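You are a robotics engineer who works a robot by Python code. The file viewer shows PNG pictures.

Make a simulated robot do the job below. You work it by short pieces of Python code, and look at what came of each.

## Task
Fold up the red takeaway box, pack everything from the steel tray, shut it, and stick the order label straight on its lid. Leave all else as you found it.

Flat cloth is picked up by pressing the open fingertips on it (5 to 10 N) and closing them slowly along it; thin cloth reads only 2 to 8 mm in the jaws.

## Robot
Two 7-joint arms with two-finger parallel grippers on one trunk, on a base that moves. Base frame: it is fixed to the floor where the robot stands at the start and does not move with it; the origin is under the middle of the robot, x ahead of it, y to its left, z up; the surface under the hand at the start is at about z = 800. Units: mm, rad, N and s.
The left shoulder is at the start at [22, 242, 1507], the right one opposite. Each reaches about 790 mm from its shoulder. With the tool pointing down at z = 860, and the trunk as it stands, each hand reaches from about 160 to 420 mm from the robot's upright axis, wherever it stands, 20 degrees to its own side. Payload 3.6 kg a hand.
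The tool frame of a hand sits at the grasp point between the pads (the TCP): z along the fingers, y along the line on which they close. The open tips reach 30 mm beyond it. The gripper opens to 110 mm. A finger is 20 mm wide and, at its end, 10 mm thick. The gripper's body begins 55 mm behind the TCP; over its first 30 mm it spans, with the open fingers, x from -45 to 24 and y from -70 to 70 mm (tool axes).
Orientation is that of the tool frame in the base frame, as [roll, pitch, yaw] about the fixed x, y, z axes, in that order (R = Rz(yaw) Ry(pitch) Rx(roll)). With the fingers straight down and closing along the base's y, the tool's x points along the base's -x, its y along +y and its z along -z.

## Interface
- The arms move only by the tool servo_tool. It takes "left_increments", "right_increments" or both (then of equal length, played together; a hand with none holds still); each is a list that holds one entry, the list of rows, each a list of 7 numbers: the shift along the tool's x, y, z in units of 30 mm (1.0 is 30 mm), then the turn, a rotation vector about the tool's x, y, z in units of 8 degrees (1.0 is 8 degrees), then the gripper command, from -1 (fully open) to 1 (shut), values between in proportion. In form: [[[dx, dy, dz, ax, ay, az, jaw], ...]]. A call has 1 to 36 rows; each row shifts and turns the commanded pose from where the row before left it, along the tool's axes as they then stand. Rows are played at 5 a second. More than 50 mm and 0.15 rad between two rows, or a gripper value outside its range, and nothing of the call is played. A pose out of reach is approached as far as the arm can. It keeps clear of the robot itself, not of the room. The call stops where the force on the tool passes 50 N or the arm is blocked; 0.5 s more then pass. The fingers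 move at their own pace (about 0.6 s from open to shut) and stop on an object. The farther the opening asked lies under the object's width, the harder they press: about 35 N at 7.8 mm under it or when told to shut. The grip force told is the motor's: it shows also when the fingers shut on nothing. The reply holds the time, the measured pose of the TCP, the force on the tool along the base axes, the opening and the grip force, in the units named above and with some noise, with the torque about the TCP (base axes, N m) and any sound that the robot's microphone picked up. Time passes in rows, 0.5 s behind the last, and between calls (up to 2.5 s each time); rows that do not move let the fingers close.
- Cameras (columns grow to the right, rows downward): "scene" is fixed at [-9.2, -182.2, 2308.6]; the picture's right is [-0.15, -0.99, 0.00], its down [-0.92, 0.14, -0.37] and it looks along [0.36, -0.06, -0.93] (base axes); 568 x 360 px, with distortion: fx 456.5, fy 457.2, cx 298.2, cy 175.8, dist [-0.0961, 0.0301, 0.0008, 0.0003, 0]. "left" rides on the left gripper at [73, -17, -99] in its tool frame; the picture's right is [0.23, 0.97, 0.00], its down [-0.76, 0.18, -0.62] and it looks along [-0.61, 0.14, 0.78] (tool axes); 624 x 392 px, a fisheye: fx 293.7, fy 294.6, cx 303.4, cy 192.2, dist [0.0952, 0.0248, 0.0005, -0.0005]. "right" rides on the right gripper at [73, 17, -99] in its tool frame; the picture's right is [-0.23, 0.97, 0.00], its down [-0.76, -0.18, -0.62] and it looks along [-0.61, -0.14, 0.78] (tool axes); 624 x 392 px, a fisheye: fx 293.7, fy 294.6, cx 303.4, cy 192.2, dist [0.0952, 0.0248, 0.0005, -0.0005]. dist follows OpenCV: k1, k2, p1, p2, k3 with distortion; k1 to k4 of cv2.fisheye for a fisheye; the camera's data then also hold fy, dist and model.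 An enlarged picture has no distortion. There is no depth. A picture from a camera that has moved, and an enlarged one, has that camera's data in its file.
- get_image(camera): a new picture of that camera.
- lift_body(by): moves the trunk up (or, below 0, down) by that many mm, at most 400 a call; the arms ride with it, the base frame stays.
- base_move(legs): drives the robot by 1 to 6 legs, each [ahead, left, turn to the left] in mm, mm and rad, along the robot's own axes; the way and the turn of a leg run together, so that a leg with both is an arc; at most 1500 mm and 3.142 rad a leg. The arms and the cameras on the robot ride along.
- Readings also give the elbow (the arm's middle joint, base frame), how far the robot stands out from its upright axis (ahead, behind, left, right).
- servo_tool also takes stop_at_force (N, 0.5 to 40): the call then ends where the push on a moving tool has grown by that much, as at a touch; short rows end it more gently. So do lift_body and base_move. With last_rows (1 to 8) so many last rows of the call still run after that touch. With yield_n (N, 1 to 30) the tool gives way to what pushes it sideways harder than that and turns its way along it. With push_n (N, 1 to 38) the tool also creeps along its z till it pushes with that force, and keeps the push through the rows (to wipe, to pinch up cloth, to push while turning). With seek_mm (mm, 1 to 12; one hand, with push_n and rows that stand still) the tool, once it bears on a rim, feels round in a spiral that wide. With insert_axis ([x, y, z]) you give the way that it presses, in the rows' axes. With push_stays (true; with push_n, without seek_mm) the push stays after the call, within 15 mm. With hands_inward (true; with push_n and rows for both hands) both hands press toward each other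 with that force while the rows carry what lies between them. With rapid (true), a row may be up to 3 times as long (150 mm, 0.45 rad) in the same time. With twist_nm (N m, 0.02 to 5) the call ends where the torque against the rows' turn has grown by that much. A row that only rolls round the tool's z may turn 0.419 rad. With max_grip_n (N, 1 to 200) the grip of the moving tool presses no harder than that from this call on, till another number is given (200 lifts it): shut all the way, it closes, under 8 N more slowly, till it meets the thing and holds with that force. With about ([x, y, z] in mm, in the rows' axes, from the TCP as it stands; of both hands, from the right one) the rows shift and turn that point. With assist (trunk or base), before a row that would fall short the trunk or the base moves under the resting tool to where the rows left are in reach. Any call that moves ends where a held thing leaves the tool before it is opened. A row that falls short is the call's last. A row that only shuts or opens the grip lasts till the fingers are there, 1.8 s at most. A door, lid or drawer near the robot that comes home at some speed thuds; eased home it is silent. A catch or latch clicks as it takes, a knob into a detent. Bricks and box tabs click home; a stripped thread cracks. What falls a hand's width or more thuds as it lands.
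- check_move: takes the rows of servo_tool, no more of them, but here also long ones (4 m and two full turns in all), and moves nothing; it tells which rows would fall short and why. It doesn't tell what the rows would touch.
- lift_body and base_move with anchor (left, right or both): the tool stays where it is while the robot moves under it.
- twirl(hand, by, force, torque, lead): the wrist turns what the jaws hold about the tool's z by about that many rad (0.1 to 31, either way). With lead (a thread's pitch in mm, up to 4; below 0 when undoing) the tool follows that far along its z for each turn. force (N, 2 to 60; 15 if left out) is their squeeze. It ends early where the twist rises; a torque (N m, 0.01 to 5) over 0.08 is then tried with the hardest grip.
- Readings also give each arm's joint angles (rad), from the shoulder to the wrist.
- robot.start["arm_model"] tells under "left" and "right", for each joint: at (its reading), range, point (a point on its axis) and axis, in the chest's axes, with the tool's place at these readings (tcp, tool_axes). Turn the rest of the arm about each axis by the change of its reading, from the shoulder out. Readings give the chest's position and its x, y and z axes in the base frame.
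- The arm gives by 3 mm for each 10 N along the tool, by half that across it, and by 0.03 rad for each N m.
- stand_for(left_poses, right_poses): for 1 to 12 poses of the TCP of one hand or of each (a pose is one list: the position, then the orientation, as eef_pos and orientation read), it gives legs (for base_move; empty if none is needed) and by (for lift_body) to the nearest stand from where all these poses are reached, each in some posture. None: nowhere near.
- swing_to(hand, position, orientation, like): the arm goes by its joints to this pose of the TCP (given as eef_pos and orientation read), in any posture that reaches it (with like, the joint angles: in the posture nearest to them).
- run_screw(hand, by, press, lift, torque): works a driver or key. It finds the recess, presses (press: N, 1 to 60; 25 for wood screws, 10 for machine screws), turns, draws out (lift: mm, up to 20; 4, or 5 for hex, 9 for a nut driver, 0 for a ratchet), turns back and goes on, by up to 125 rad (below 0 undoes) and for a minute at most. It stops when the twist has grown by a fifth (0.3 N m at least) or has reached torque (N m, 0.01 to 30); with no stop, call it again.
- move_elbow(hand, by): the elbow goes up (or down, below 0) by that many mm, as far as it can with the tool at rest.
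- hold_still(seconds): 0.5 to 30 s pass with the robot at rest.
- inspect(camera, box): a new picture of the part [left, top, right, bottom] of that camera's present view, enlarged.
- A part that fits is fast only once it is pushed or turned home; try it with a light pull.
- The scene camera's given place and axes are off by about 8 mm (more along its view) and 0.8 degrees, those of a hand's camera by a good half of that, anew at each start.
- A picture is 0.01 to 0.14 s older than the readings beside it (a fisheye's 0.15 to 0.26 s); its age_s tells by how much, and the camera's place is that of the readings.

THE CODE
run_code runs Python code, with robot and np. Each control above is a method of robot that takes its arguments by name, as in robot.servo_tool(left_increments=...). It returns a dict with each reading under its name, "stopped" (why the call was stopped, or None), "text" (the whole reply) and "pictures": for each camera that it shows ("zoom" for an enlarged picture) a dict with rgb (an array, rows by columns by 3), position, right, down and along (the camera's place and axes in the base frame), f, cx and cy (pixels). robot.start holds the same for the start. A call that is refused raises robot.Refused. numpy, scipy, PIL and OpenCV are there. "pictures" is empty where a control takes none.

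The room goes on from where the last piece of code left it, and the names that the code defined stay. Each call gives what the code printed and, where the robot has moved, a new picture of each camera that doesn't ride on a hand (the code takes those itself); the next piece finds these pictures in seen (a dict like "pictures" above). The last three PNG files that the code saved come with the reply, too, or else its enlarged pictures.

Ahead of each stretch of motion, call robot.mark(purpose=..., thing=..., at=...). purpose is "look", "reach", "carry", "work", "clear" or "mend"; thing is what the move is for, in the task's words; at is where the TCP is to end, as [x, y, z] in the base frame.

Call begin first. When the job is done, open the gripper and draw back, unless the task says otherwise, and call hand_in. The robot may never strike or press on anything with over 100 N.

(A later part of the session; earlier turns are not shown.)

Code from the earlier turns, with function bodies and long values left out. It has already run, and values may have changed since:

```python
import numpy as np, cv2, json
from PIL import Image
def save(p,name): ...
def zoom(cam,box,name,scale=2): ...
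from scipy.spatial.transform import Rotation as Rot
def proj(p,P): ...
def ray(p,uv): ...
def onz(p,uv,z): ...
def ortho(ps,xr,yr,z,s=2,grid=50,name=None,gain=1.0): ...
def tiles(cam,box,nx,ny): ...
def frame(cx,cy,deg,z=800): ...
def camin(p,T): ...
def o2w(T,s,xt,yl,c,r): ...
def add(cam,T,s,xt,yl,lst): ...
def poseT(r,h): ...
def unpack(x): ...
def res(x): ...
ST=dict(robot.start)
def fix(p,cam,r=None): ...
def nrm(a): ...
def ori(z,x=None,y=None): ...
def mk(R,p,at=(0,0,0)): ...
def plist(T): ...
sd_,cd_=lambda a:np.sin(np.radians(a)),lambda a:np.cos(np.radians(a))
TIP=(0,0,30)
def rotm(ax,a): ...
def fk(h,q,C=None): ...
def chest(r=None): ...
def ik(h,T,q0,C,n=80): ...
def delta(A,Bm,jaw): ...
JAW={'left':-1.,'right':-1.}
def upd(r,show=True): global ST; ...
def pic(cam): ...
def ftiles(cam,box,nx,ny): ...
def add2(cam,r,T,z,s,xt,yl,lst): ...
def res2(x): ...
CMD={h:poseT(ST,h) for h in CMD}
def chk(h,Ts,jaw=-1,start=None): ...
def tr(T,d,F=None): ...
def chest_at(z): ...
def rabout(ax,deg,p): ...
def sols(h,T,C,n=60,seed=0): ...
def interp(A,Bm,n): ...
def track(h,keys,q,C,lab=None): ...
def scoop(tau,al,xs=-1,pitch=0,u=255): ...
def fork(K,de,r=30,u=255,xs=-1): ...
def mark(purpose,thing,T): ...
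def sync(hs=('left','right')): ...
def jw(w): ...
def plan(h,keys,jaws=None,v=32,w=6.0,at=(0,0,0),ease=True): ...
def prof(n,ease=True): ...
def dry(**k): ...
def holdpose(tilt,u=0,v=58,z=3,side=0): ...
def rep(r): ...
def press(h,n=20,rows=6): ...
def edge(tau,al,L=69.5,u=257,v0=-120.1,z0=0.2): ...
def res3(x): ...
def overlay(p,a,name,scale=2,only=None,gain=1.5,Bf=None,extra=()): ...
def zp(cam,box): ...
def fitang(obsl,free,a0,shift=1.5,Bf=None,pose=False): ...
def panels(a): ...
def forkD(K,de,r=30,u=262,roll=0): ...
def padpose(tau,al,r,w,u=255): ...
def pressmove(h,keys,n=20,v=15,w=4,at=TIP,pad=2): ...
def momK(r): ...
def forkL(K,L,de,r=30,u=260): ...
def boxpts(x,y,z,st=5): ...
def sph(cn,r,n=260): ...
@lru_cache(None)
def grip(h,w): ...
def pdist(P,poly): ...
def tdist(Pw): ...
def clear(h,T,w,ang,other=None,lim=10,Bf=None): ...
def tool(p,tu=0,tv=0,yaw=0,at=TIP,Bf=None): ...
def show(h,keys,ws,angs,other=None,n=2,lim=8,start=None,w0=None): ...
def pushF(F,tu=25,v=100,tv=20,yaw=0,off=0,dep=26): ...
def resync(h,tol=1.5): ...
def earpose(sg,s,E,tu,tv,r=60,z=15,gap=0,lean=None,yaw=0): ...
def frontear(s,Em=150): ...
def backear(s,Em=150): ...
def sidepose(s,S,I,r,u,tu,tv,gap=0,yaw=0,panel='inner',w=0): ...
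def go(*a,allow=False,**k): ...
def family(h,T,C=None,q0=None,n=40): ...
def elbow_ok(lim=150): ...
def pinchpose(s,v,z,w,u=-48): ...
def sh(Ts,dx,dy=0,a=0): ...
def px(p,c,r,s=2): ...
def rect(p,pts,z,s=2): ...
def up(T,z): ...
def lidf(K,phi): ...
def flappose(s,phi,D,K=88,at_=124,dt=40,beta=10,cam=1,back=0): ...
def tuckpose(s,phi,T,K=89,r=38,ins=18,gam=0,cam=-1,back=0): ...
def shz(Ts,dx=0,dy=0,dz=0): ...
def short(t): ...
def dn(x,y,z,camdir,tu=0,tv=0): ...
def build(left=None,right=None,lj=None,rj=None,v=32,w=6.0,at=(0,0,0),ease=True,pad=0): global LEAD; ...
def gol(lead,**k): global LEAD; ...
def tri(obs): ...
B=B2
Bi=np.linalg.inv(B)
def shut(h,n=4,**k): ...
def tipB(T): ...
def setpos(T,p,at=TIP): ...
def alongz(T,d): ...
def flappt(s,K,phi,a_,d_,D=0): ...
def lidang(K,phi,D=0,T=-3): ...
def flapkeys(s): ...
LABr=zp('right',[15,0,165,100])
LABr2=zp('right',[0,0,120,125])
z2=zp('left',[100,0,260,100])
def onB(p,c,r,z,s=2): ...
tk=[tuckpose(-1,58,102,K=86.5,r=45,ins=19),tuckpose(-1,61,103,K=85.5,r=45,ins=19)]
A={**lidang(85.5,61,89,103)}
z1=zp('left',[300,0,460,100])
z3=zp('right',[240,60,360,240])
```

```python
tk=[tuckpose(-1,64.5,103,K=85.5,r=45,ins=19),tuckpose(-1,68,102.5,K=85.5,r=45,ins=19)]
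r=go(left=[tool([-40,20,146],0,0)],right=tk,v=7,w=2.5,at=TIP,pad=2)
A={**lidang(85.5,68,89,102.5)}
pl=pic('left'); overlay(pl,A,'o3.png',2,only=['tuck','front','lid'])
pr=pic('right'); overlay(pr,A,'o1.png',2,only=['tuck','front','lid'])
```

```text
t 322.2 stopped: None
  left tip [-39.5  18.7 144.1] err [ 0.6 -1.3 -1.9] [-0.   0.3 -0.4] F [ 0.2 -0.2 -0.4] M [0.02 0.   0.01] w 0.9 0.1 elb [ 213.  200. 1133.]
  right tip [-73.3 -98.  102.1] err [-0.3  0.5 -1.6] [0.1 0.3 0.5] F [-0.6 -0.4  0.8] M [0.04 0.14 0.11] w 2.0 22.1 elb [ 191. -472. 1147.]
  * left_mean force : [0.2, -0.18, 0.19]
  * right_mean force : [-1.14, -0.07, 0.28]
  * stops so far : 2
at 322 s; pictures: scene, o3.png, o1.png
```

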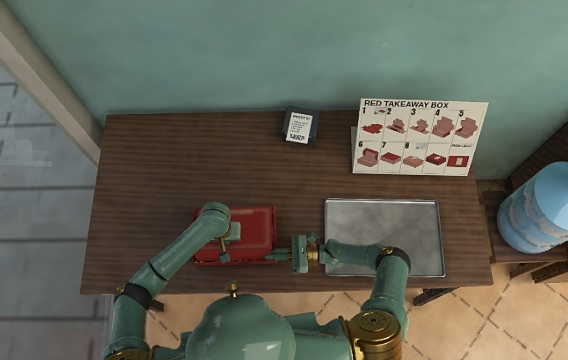

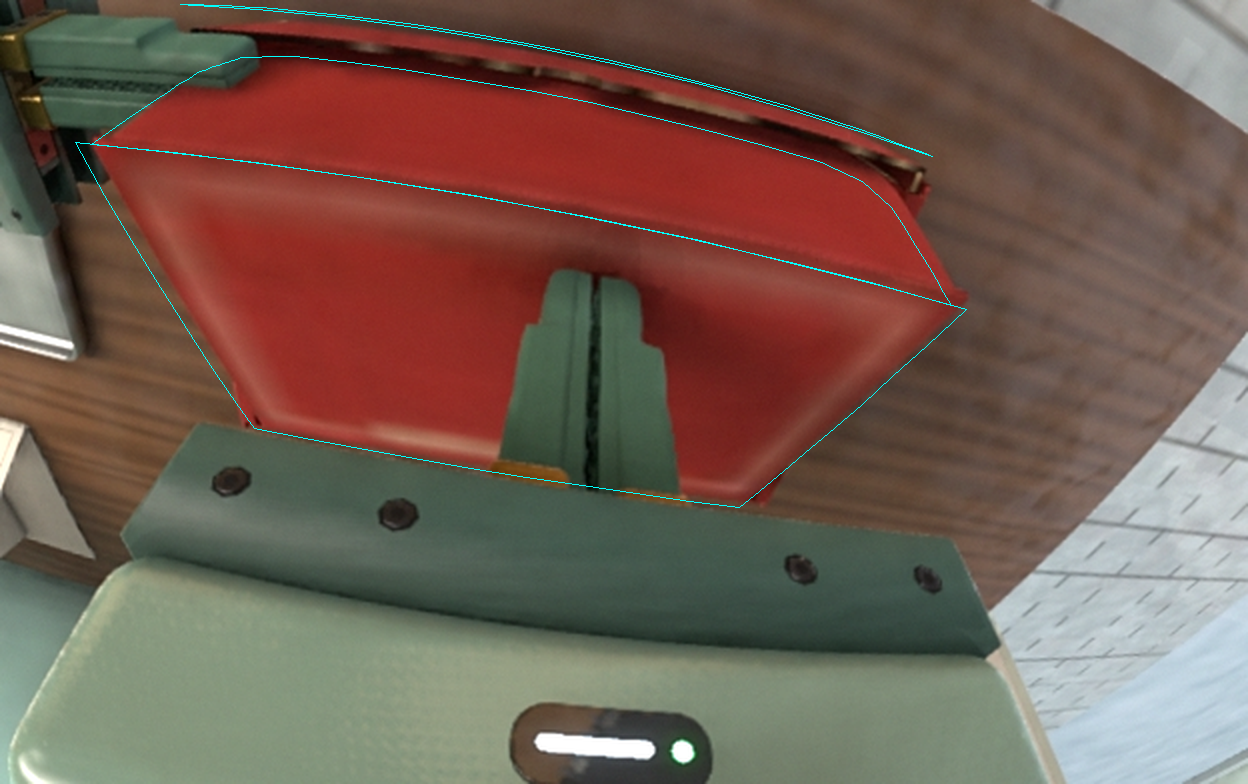

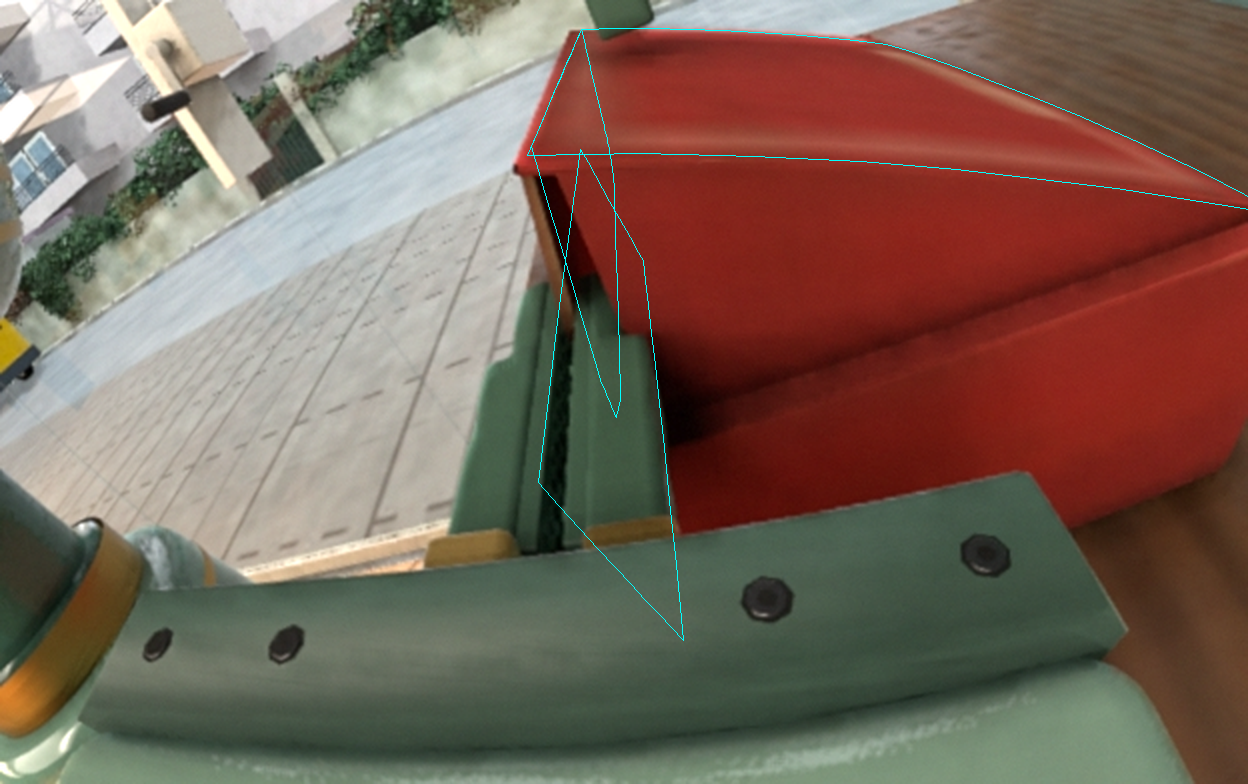

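```python
o1=tr(CMD['right'],[-7.9,0,1.6],B); o2=alongz(o1,-14); o3=tr(alongz(o1,-50),[0,0,6],B)
mark('clear','front flap of the lid',o3)
rows=[delta(CMD['right'],interp(CMD['right'],o1,2)[0],jw(8)),delta(interp(CMD['right'],o1,2)[0],o1,jw(13)),[0,0,0,0,0,0,jw(13)]]
CMD['right']=o1; JAW['right']=jw(13)
o=build(right=[o2,o3],v=14,at=TIP)
r=robot.servo_tool(right_increments=[rows+o['right'][0]]); CMD['right'],JAW['right']=o['right'][1][-1]; upd(r)
pl=pic('left'); overlay(pl,A,'o3.png',2,only=['front'])
pr=pic('right'); overlay(pr,A,'o1.png',2,only=['front','lid'])
```

```text
t 324.3 stopped: None
  left tip [-39.7  18.9 144.6] err [ 0.4 -1.1 -1.4] [-0.   0.3 -0.2] F [-0.   0.3  0. ] M [ 0.   -0.01 -0.03] w 0.9 0.1 elb [ 212.  200. 1133.]
  right tip [ -79.2 -148.8  111.7] err [ 1.3 -0.3  0.6] [-0.4 -0.3 -0.2] F [-0.1  0.6  0.2] M [ 0.01  0.   -0.04] w 13.3 0.1 elb [ 179. -509. 1162.]
  * stops so far : 2
at 324 s; pictures: scene, o3.png, o1.png
```

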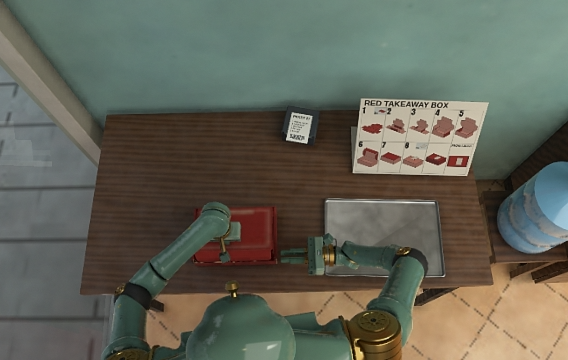

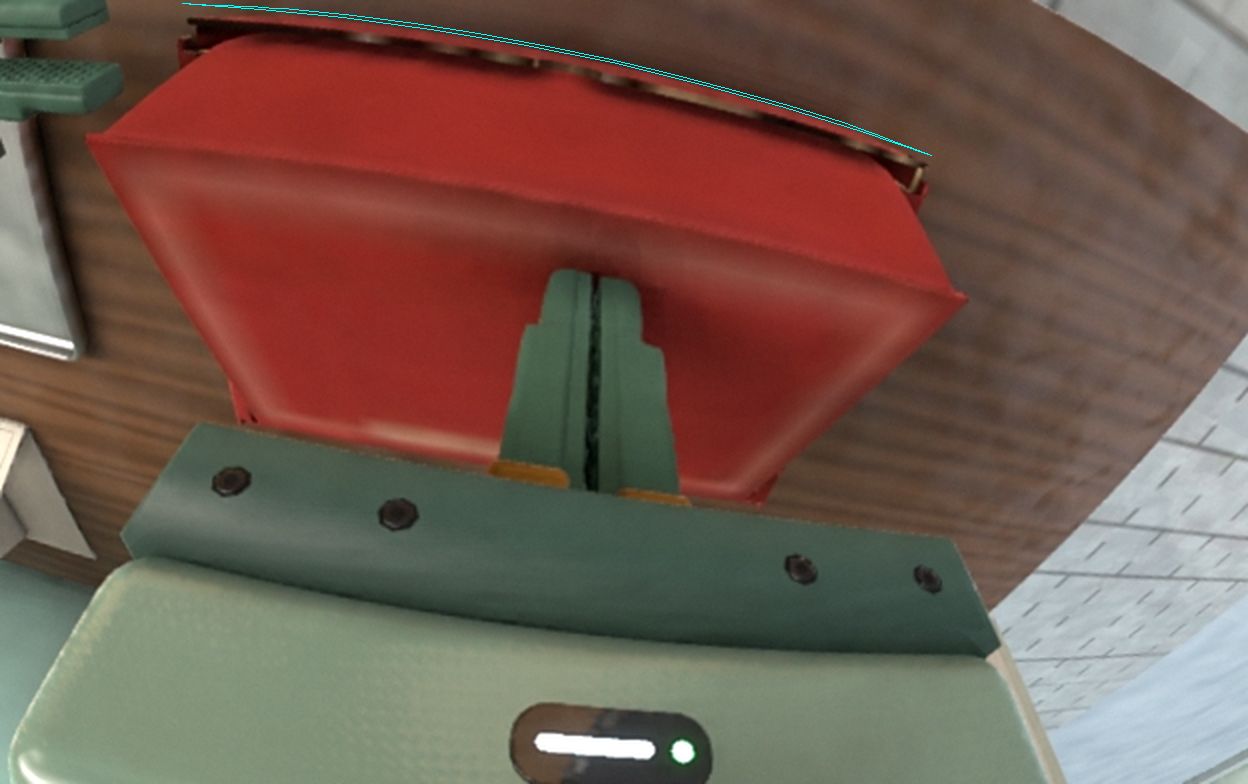

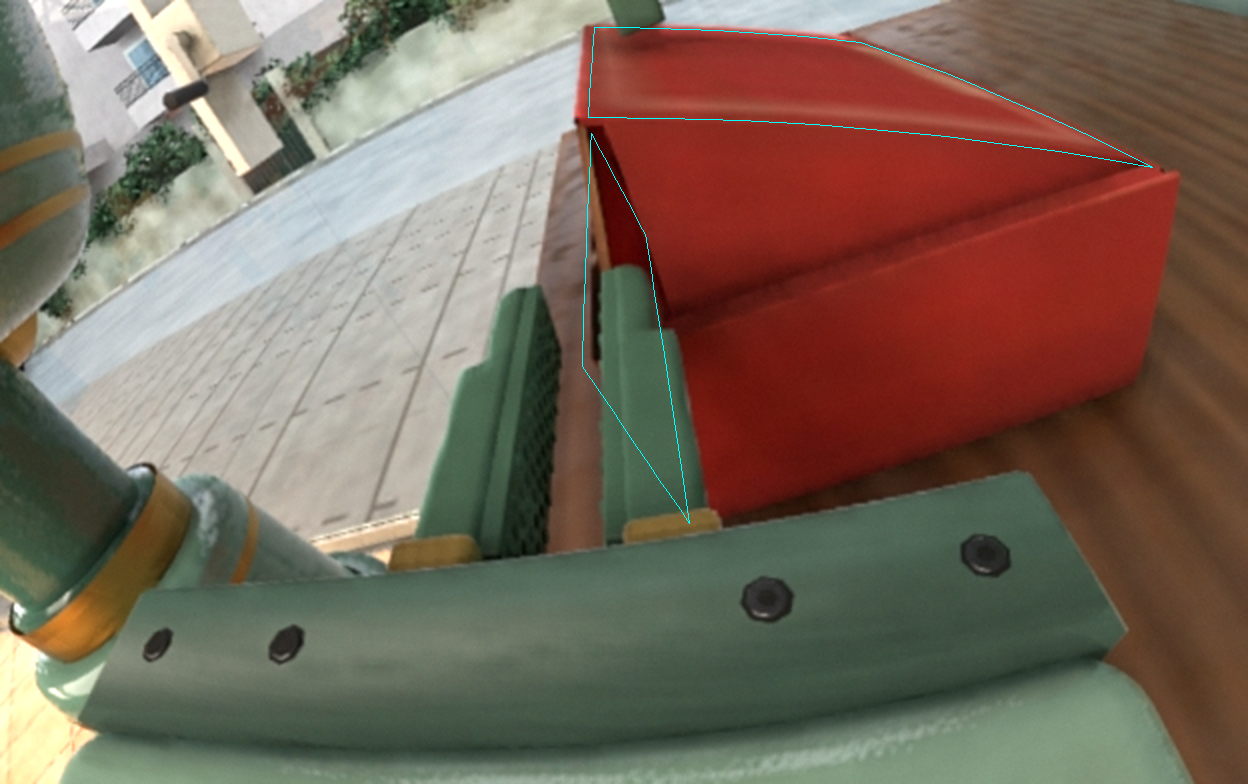

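```python
kl=[tool([-46,20,122],0,0),tool([-49,20,102],0,0),tool([-50,20,85],0,0)]
mark('work','lid of the red box',kl[-1])
r=go(left=kl,v=7,at=TIP,pad=3)
A={**lidang(88,90,89,90)}
pl=pic('left'); overlay(pl,A,'o3.png',2,only=['front','lid'])
pr=pic('right'); overlay(pr,A,'o1.png',2,only=['front','lid'])
```

```text
t 327.1 stopped: None
  left tip [-49.4  18.4  87.2] err [ 0.7 -1.6  2.2] [ 0.1  0.2 -0.4] F [ 1.  -0.4  3.3] M [-0.01 -0.06  0.03] w 0.9 0.1 elb [ 192.  199. 1115.]
  right tip [ -79.  -149.   111.6] err [ 1.6 -0.5  0.5] [-0.4 -0.2 -0. ] F [ 0.7 -0.7  0.9] M [-0.01 -0.   -0.01] w 13.3 0.0 elb [ 179. -509. 1162.]
  * left_mean force : [1.08, -0.46, 2.6]
  * right_mean force : [0.24, 0.31, 0.24]
  * stops so far : 2
at 327 s; pictures: scene, o3.png, o1.png
```

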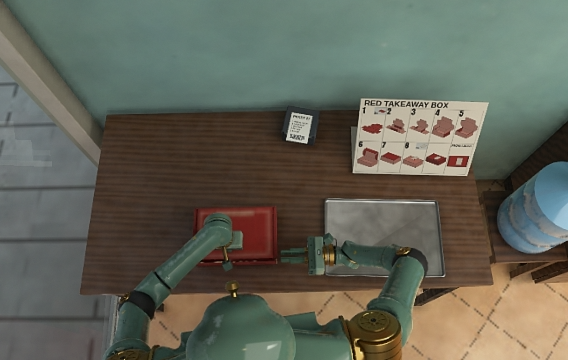

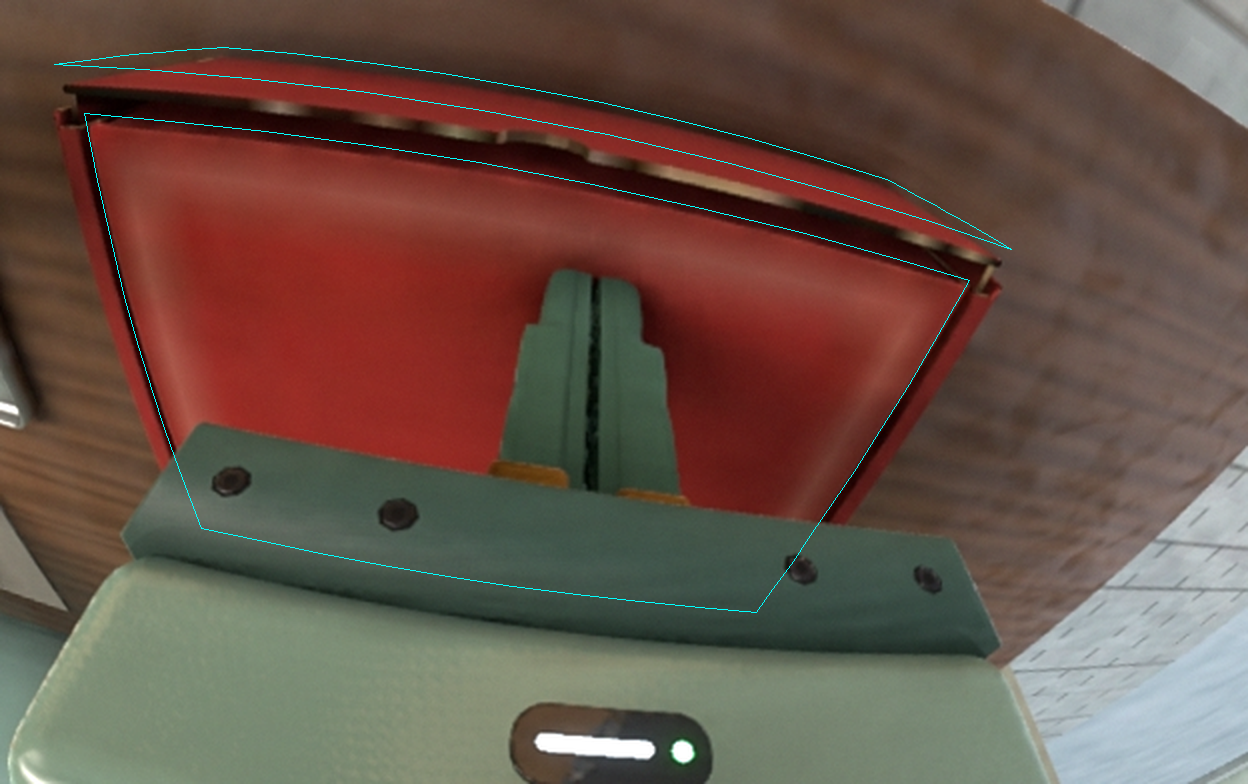

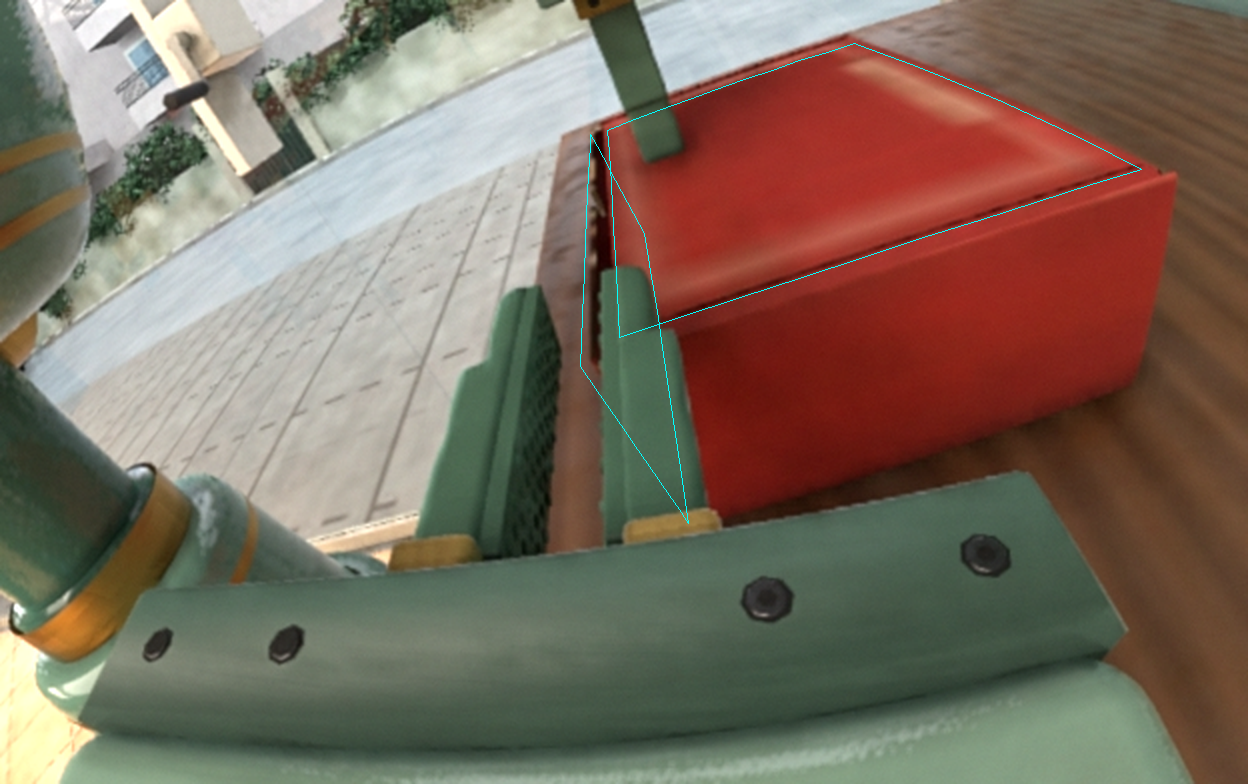

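```python
LABs=zp('scene',[270,100,330,150])
Image.fromarray(LABs['rgb']).resize((1136,714),Image.LANCZOS).save('o1.png')
Image.fromarray(LABr2['rgb']).resize((1248,1248),Image.LANCZOS).save('o2.png')
zc=zp('scene',[410,138,490,175]); Image.fromarray(zc['rgb']).resize((1136,714),Image.LANCZOS).save('o3.png')
print(LABs['rgb'].shape)
```

```text
(357, 568, 3)
at 327 s; pictures: o1.png, o2.png, o3.png
```

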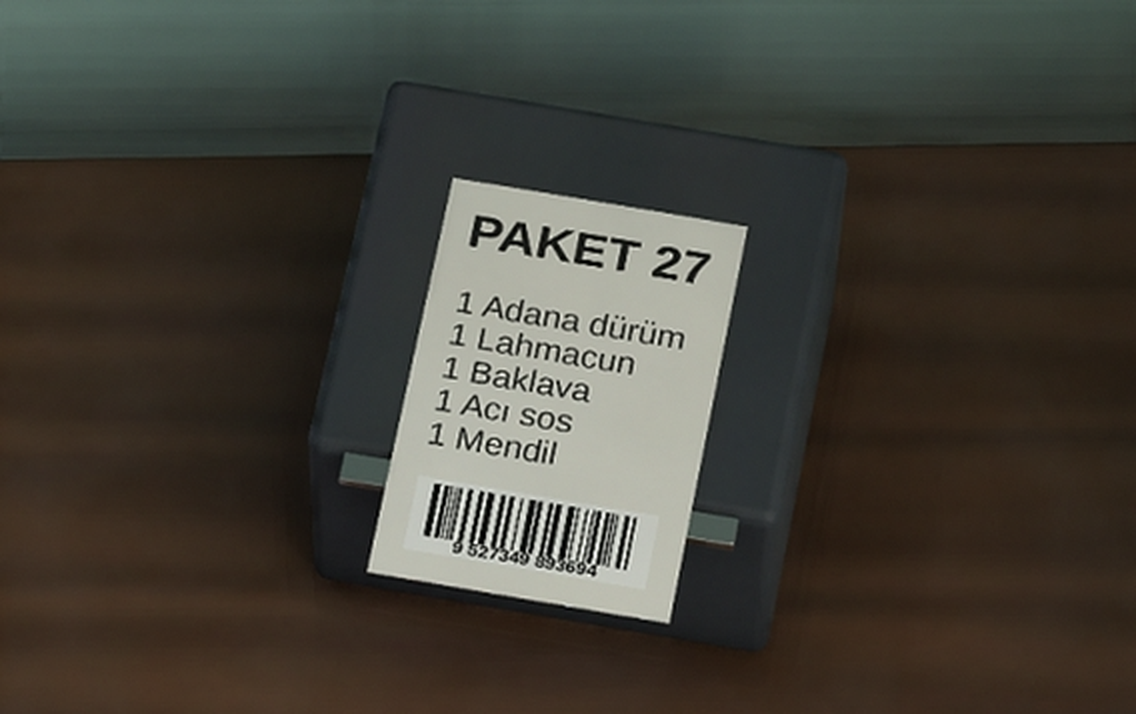

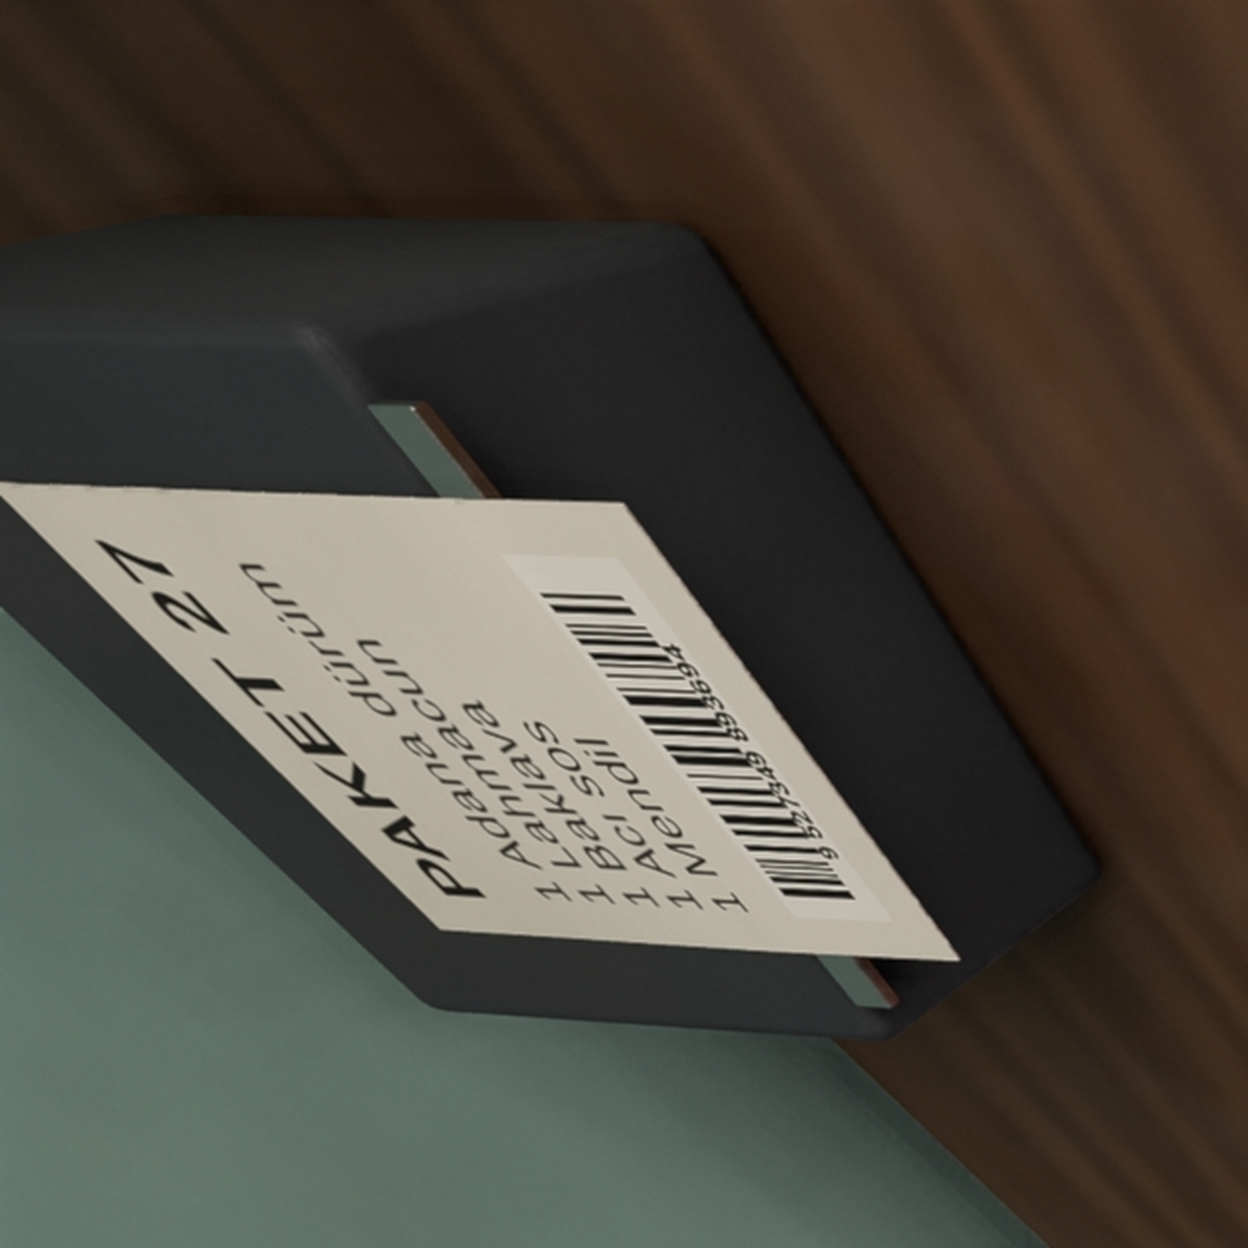

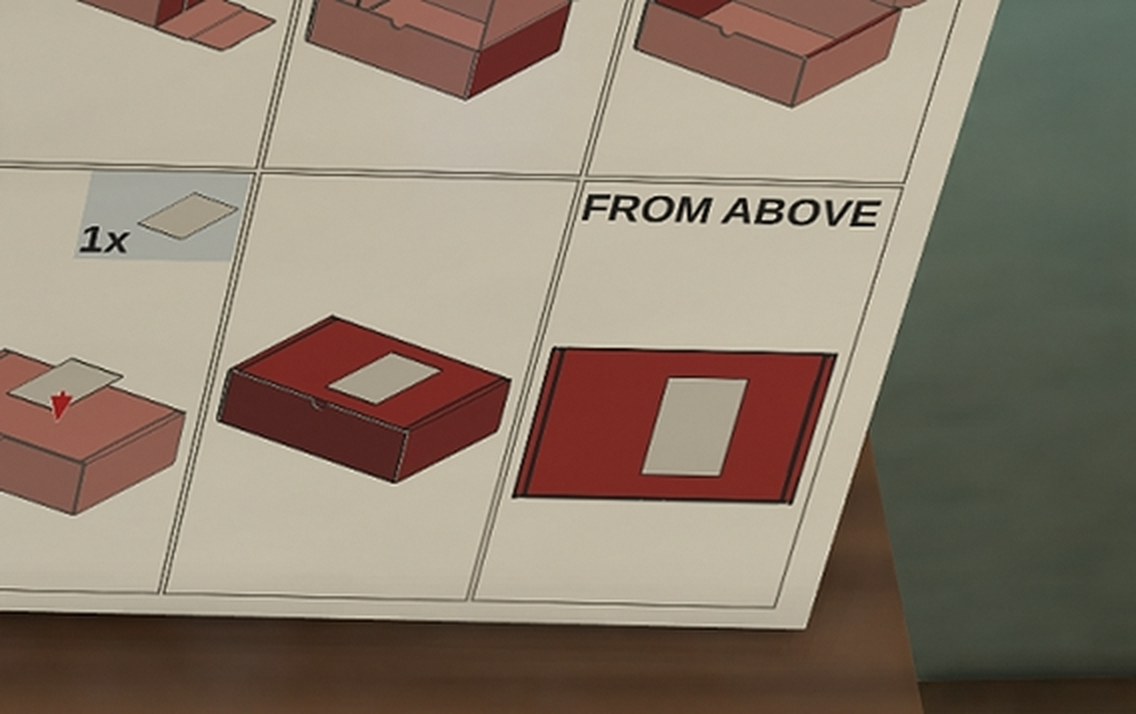

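```python
Hc=cv2.getPerspectiveTransform(np.float32([(554,347),(837,353),(792,504),(513,497)]),np.float32([(88,134.5),(88,-134.5),(-88,-134.5),(-88,134.5)]))
Lc=cv2.perspectiveTransform(np.float32([[(668,377),(748,379),(720,476),(640,474)]]),Hc)[0]; print(Lc.round(1),Lc.mean(0).round(1))
TL=tri([(LABr,629,834,2),(LABr2,440,930,2),(LABs,453,177,2)])
TR=tri([(LABr,328,421,2),(LABs,748,226,2)])
BR=tri([(LABr,899,437,2),(LABr2,624,503,2),(LABs,671,624,2)])
BL=tri([(LABr,1099,861,2),(LABr2,960,961,2),(LABs,366,572,2)])
sR=tri([(LABr,730,349,2),(LABr2,413,406,2),(LABs,734,541,2)]); sL=tri([(LABr,1023,905,2),(LABr2,893,1007,2),(LABs,339,481,2)])
ax=(TL+TR-BL-BR)/2; print('len',np.linalg.norm(ax),'wid',np.linalg.norm(BR-BL),'dir',np.degrees(np.arctan2(ax[1],ax[0])),'slope',np.degrees(np.arctan2(ax[2],np.hypot(*ax[:2]))))
e=nrm(ax); print('bar from end',(sR-BR)@e,(sL-BL)@e)
print('disp bottom',onz(LABr,px(LABr,905,215),800),onz(LABr,px(LABr,1160,800),800))
```

```text
[[ 56.3  18.3]
 [ 56.  -58. ]
 [-57.3 -58.2]
 [-57.2  18.7]] [ -0.6 -19.8]
[ 838.9 -313.7  875.1] miss [np.float64(1.5), np.float64(1.4), np.float64(1.8)]
[ 807.4 -385.2  880.7] miss [np.float64(0.2), np.float64(1.2)]
[ 706.5 -345.9  873.5] miss [np.float64(1.2), np.float64(1.1), np.float64(2.3)]
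[ 733.3 -274.1  873. ] miss [np.float64(1.3), np.float64(1.1), np.float64(2.3)]
[ 726.3 -365.6  872.7] miss [np.float64(1.2), np.float64(1.2), np.float64(1.7)]
[ 760.3 -271.5  872.5] miss [np.float64(1.6), np.float64(1.4), np.float64(2.9)]
len 110.6431737841356 wid 76.65826480866382 dir -20.91646137999372 slope 2.429964632096376
bar from end 25.481448409682898 24.328364347412453
disp bottom [ 732.08 -378.58  800.  ] [ 770.62 -269.1   800.  ]
at 327 s; pictures: none, as the robot has not moved
```

```python
LE=(BL+BR)/2; LE[2]=874.0; LD=-21.0
LF=frame(LE[0],LE[1],LD,LE[2])      # label frame: origin at the near end's middle, x along it
OFF=22
def labtool(F,side=-1,back=0,ins=15):
    z=np.array([cd_(OFF),sd_(OFF),0]); x=side*np.array([-sd_(OFF),cd_(OFF),0])
    return F@mk(ori(z,x=x),np.array([ins,0,0])-back*z,TIP)
def labF(u_far,v,z_far,pitch,yaw=0):
    R=rotm([0,0,1],np.radians(yaw))@rotm([0,1,0],np.radians(pitch)); T=np.eye(4); T[:3,:3]=R; T[:3,3]=np.array([u_far,v,z_far])-R@[112,0,0]; return B@T
def pl_(T): return [float(a) for a in np.r_[T[:3,3],Rot.from_matrix(T[:3,:3]).as_euler('xyz')]]
for side in(-1,1):
    pk=labtool(LF,side); pc=labtool(labF(58,-20,87,10),side)
    print(side,'pick',robot.stand_for(right_poses=[pl_(pk),pl_(labtool(LF,side,50))])['text'])
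    print(side,'place',robot.stand_for(right_poses=[pl_(pc),pl_(alongz(pc,-40))],left_poses=[pl_(tool([48,-20,90],15,20))])['text'])
    print(side,'both',robot.stand_for(right_poses=[pl_(pk),pl_(pc),pl_(alongz(pc,-40))])['text'])
print(ST['chest position'],np.round(ST['right_joint angles'],2))
```

```text
-1 pick legs: []
by: -300.0
-1 place legs: []
by: -100.0
-1 both legs: [[150.0, 150.0, 0.0], [0.0, 0.0, 0.262]]
by: -100.0
1 pick legs: []
by: -300.0
1 place legs: []
by: -100.0
1 both legs: [[75.0, 225.0, 0.0], [0.0, 0.0, 0.524]]
by: -200.0
[-8.5, -102.4, 1368.1] [ 0.77  0.64 -1.94  1.14 -2.33 -1.26  0.81]
at 327 s; pictures: scene
```

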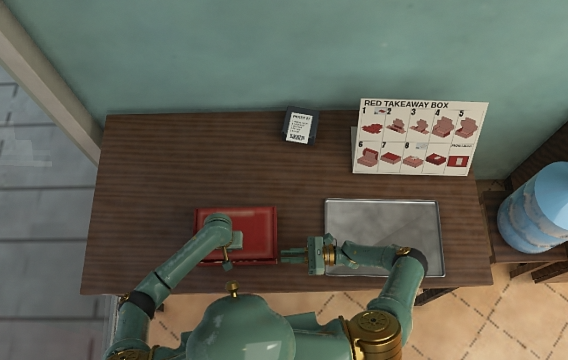

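```python
def chest2(z,bx=-23.1,by=-101.2):
    C=chest_at(z); C[0,3]+=bx+2; C[1,3]+=by; return C
print(chest2(1368)[:3,3],chest2(1237)[:3,3],chest2(1130)[:3,3])
for side in(-1,1):
    pk=labtool(LF,side); pre=labtool(LF,side,45); pc=labtool(labF(58,-20,87,10),side)
    Ri=interp(CMD['right'],pre,4)
    way=[mk(Ri[1][:3,:3],[480,-290,915],TIP),pre,pk]
    for cz in(1130,1080):
        C=chest2(cz); d=C[:3,3]-chest()[:3,3]; d[0]+=19*0
        print(side,cz,'pick',short(chk('right',shz(way,d[0],0,d[2]))))
    for bx,cz in[(-23,1270),(-23,1130),(-100,1130),(-150,1130),(-100,1230)]:
        C=chest2(cz,bx); d=C[:3,3]-chest()[:3,3]
        print('   place',bx,cz,short(chk('right',shz([mk(Ri[3][:3,:3],[480,-290,915],TIP),up(pc,30),pc,alongz(pc,-35)],d[0],0,d[2]))), '| L',short(chk('left',shz([tool([48,-20,90],10,20)],d[0],0,d[2]))))
```

```text
[  -8.47 -101.2  1368.  ] [  14.56 -101.2  1237.  ] [  40.42 -101.2  1130.  ]
-1 1130 pick OK
-1 1080 pick OK
   place -23 1270 OK | L OK
   place -23 1130 row 2, 3, 4 (row 2: the arm would meet the robot's body; short by 127.0 mm and 0.157 rad; the last pose is in reach with the trunk moved by 200.0 mm; with assist the robo | L OK
   place -100 1130 row 2, 3, 4 (row 2: the arm would meet the robot's body; short by 18.0 mm and 0.017 rad; the last pose is in reach with the trunk moved by 100.0 mm; with assist the robot | L OK
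   place -150 1130 row 2, 3, 4 (row 2: the arm would meet the other arm; short by 7.0 mm and 0.017 rad; another posture of the arm reaches the last pose; with assist the robot looks for a p | L OK
   place -100 1230 row 2, 3 (row 2: the arm would meet the other arm; short by 30.0 mm and 0.035 rad; another posture of the arm reaches the last pose; with assist the robot looks for a pla | L OK
1 1130 pick OK
1 1080 pick OK
   place -23 1270 OK | L OK
   place -23 1130 row 2, 3, 4 (row 2: the arm would meet the robot's body; short by 122.0 mm and 0.157 rad; the last pose is in reach with the trunk moved by 150.0 mm; with assist the robo | L OK
   place -100 1130 row 2, 3, 4 (row 2: the arm would meet the robot's body; short by 12.0 mm and 0.017 rad; the last pose is in reach with the trunk moved by 100.0 mm; with assist the robot | L OK
   place -150 1130 row 2, 3, 4 (row 2: the arm would meet the other arm; short by 6.0 mm and 0.0 rad; another posture of the arm reaches the last pose; with assist the robot looks for a pla | L OK
   place -100 1230 row 2, 3, 4 (row 2: the arm would meet the other arm; short by 7.0 mm and 0.017 rad; another posture of the arm reaches the last pose; with assist the robot looks for a p | L OK
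at 327 s; pictures: scene
```

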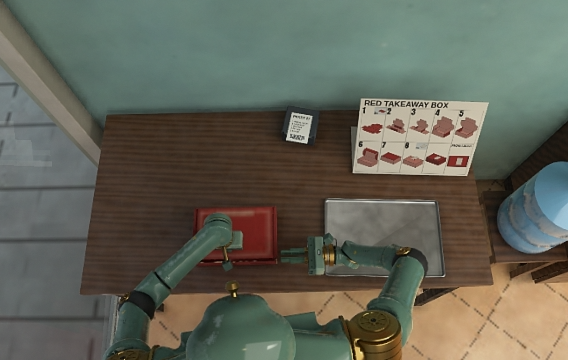

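```python
ANG=lidang(88,90,89,90); ANG['F']=86
SIDE=1
pk=labtool(LF,SIDE); pre=labtool(LF,SIDE,42)
mark('reach','order label',pk)
r=robot.lift_body(by=-238,anchor='both'); upd(r); elbow_ok(); print(r['chest position'])
Ri=interp(CMD['right'],pre,10)
way=[mk(Ri[2][:3,:3],[400,-265,925],TIP),mk(Ri[6][:3,:3],[580,-310,910],TIP),mk(Ri[9][:3,:3],[665,-316,880],TIP),pre]
hovL=tool([35,55,150],8,20)
show('right',way+[pk],[24]*5,[ANG]*5,n=3,lim=40,other=(hovL,0))
dry(left=[tool([-48,20,112],0,2),hovL],right=way,v=28,w=6.5,at=TIP)
for T in way+[pk]: print((T@[0,0,-185,1])[:3].round())
```

```text
t 331.2 stopped: None
  left tip [-50.1  19.1  85.5] err [ 0.1 -1.   0.5] [ 0.1  0.3 -0.2] F [-0.3 -0.2  0.4] M [ 0.01  0.02 -0.01] w 0.9 0.2 elb [ 346.  240. 1017.]
  right tip [ -79. -149.  112.] err [ 1.6 -0.5  0.9] [-0.4 -0.2 -0. ] F [-0.7 -0.2  0.2] M [0.03 0.   0.01] w 13.3 0.0 elb [ 173. -633. 1064.]
  * stops so far : 2
   elbow [ 346.  240. 1017.] dist 533 [ 1.34  0.43 -1.2   2.12  2.28 -2.47  2.4 ]
[52.5, -101.2, 1132.7]
[ -50. -168.  115.] tip-sider:38
[ -19. -188.  120.] 
[  12. -209.  125.] 
[  74. -215.  118.] 
[ 136. -221.  113.] 
[ 197. -228.  110.] 
[ 226. -226.   99.] 
[ 254. -224.   89.] body-table:39
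[ 282. -222.   80.] body-table:23 cam-back:31 cam-lid:36 cam-dustr:38 cam-earbr:32 cam-sider:29 cam-innerr:36 wrist-table:20
[ 291. -221.   78.] body-table:21 cam-back:36 cam-earbr:37 cam-sider:35 wrist-table:18
[ 299. -220.   76.] body-table:19 wrist-table:16
[ 308. -218.   74.] body-table:17 wrist-table:14
[ 322. -216.   74.] body-table:17 wrist-table:14
[ 336. -214.   74.] body-table:17 wrist-table:14
[ 350. -212.   74.] body-table:17 wrist-table:14
rows 22 right hand would fall short: row 15, 16, 17, 18, 19, 20 (row 15: joint 5 at its end (1 is at the shoulder); short by 5.0 mm and 0.035 rad; another posture of the arm reaches the last pose; with assist the robot looks for a place from which the rows are in reach)
[ 297. -444.  984.]
[ 390. -391.  969.]
[ 450. -320.  880.]
[ 477. -320.  874.]
[ 519. -319.  874.]
at 331 s; pictures: scene
```

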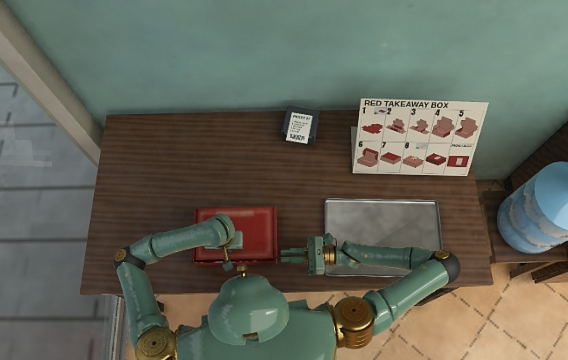

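```python
print(np.round(ST['right_joint angles'],2))
C=chest()
for side in(1,-1):
    for nm,T,Cx in(('pick',labtool(LF,side),C),('place',labtool(labF(58,-20,87,10),side),tr(C,[-140,0,0],np.eye(4)))):
        S=sols('right',T,Cx,n=50); S.sort(key=lambda s:(np.sign(s[0][5]),np.sign(s[0][4]),s[1][2]))
        print(side,nm)
        last=None
        for q,e in S:
            if last is None or np.abs(q-last).max()>.6: print('   ',q.round(2),e.round()); last=q
```

```text
[ 1.3   1.25 -1.92  2.25 -2.57 -0.61  0.73]
1 pick
    [ 0.63 -0.01 -0.07  1.31 -0.23 -0.19  1.92] [ 226. -338.  857.]
    [ 0.65  0.12 -0.26  1.31 -0.66 -0.28  2.57] [ 230. -374.  861.]
    [ 1.19  0.57 -1.46  1.31 -0.51 -0.95 -2.43] [ 303. -488.  978.]
    [ 0.63 -0.07  0.01  1.31  0.07 -0.18  1.52] [ 225. -322.  857.]
    [ 0.64 -0.21  0.2   1.31  0.67 -0.24  0.76] [ 227. -286.  864.]
    [ 0.63 -0.14  0.1   1.31 -2.83  0.2  -2.14] [ 225. -304.  859.]
    [ 0.67 -0.31  0.37  1.3  -2.4   0.33 -2.91] [ 231. -257.  874.]
    [ 0.63 -0.02 -0.06  1.31  2.83  0.19 -1.35] [ 225. -337.  857.]
    [ 0.68  0.21 -0.4   1.31  2.19  0.37 -0.46] [ 236. -399.  869.]
    [ 1.05  0.54 -1.22  1.31  2.1   0.83  0.11] [ 287. -482.  950.]
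1 place
    [ 0.27 -0.07 -0.75  2.   -0.43 -0.97  2.48] [ -28. -303.  821.]
    [ 0.84  0.29 -1.32  2.   -0.15 -1.52 -2.95] [ 119. -405.  887.]
    [ 0.04 -0.37 -0.52  2.    2.43  0.69 -1.6 ] [ -90. -216.  843.]
    [ 0.78  0.27 -1.25  2.    2.09  1.47 -0.74] [ 105. -400.  875.]
-1 pick
    [ 0.63 -0.02 -0.06  1.31 -0.2  -0.19 -1.27] [ 225. -336.  857.]
    [ 0.72  0.29 -0.54  1.31 -0.79 -0.45 -0.08] [ 243. -420.  879.]
    [ 1.07  0.55 -1.26  1.31 -0.59 -0.86  0.57] [ 290. -483.  955.]
    [ 1.54  0.51 -2.08  1.31 -0.22 -1.19  1.12] [ 343. -474. 1049.]
    [ 0.64 -0.23  0.23  1.31  0.73 -0.26 -2.46] [ 227. -280.  865.]
    [ 0.63 -0.14  0.11  1.31 -2.82  0.2   0.98] [ 225. -303.  860.]
    [ 0.67 -0.31  0.35  1.31 -2.41  0.33  0.26] [ 231. -259.  873.]
    [ 0.63 -0.01 -0.07  1.31  2.82  0.19  1.81] [ 225. -338.  857.]
    [ 0.66  0.17 -0.33  1.31  2.26  0.32  2.57] [ 233. -387.  865.]
-1 place
    [ 0.21 -0.13 -0.69  2.   -0.43 -0.91 -0.77] [ -43. -285.  822.]
    [ 0.75  0.26 -1.22  2.   -0.21 -1.45  0.07] [  98. -397.  870.]
    [ 1.28  0.3  -1.76  2.    0.16 -1.82  0.72] [ 198. -409.  981.]
    [ 0.33 -0.   -0.81  2.    2.16  1.04  2.04] [ -10. -321.  822.]
    [ 1.87 -0.02 -2.35  2.    2.49  2.02 -2.97] [ 243. -319. 1140.]
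at 331 s; pictures: none, as the robot has not moved
```

```python
SIDE=-1
pk=labtool(LF,SIDE); pre=labtool(LF,SIDE,42)
q0=np.array(ST['right_joint angles']); q1,e,p=ik('right',pre,[1.15,0.6,-1.4,1.55,-0.55,-0.9,0.65],C); print(q1.round(2),e,p[3].round())
FK=[]
for t in np.linspace(0,1,9):
    T,p,a=fk('right',q0+(q1-q0)*t,C); FK.append(T); print(round(t,2),(T@[0,0,30,1])[:3].round(),T[:3,2].round(2),T[:3,0].round(2),'wr',p[5].round(),'el',p[3].round())
print(chk('right',FK[1:-1]+[pre,pk]))
```

```text
[ 1.08  0.66 -1.38  1.52 -0.49 -1.03  0.63] 0.1489704298928009 [ 276. -513.  965.]
0.0 [ 318. -192.  911.] [ 0.14  0.99 -0.01] [ 0.16 -0.02  0.99] wr [ 286. -410.  913.] el [ 175. -631. 1063.]
0.12 [ 369. -190.  922.] [0.26 0.96 0.08] [ 0.27 -0.15  0.95] wr [ 313. -402.  905.] el [ 193. -621. 1052.]
0.25 [ 425. -193.  932.] [0.39 0.91 0.16] [ 0.35 -0.3   0.89] wr [ 340. -393.  898.] el [ 209. -609. 1040.]
0.38 [ 481. -201.  941.] [0.53 0.82 0.22] [ 0.39 -0.46  0.8 ] wr [ 365. -382.  893.] el [ 224. -596. 1027.]
0.5 [ 536. -216.  946.] [0.66 0.7  0.26] [ 0.4  -0.63  0.67] wr [ 390. -370.  888.] el [ 238. -582. 1015.]
0.62 [ 588. -237.  943.] [0.79 0.55 0.27] [ 0.36 -0.77  0.52] wr [ 413. -358.  885.] el [ 250. -566. 1002.]
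0.75 [ 633. -263.  931.] [0.9  0.37 0.23] [ 0.28 -0.89  0.35] wr [ 434. -345.  881.] el [ 260. -549.  989.]
0.88 [ 668. -291.  908.] [0.97 0.19 0.14] [ 0.16 -0.97  0.17] wr [ 454. -332.  878.] el [ 269. -531.  977.]
1.0 [ 692. -316.  874.] [ 1.    0.02 -0.  ] [ 0.02 -1.    0.  ] wr [ 472. -320.  874.] el [ 276. -513.  965.]
every row is in reach
at 331 s; pictures: scene
```

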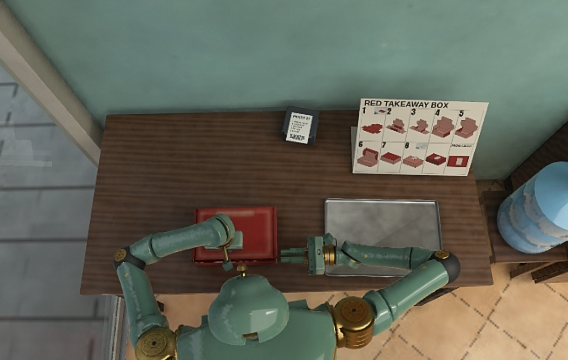

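```python
way=[up(T,dz) for T,dz in zip(FK[1:-1],[8,14,16,16,16,14,8])]
show('right',way+[pre,pk],[24]*9,[ANG]*9,n=1,lim=35,other=(hovL,0))
r=go(left=[tool([-48,20,112],0,2),hovL],right=way[:6],rj=jw(24),v=30,w=6.5,at=TIP); resync('left'); resync('right')
print(np.round(ST['right_joint angles'],2))
zs=zp('scene',[165,170,365,330]); overlay(zs,ANG,'o2.png',2,only=['lid','front','side'])
pl=pic('left'); overlay(pl,ANG,'o3.png',2,only=['lid','front','side'])
pr=pic('right'); overlay(pr,ANG,'o1.png',2,only=['lid','front','side'])
```

```text
[ -29. -139.  130.] tip-lid:32 tip-dustr:32 tip-sider:27 tip-innerr:29
[  26. -134.  146.] 
[  83. -134.  157.] 
[ 140. -141.  162.] 
[ 194. -155.  159.] 
[ 242. -174.  145.] 
[ 281. -196.  116.] wrist-table:27
[ 308. -218.   74.] body-table:17 cam-table:31 wrist-table:14
[ 350. -212.   74.] body-table:17 cam-table:31 wrist-table:14
t 334.7 stopped: None
  left tip [ 36.1  53.7 148.6] err [ 1.3 -1.2 -1.4] [-0.2  0.3 -0.4] F [-1.3  1.   0.4] M [0.04 0.04 0.  ] w 0.9 0.2 elb [318. 278. 994.]
  right tip [ 243.8 -172.3  142.6] err [ 1.7  1.8 -2.5] [-0.3 -0.1  0. ] F [ 0.4 -0.4  0.5] M [-0.   -0.04 -0.01] w 24.1 0.0 elb [ 240. -546.  960.]
  * stops so far : 2
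[ 0.95  0.79 -1.22  1.74 -1.07 -0.73  0.46]
at 335 s; pictures: scene, o2.png, o3.png, o1.png
```

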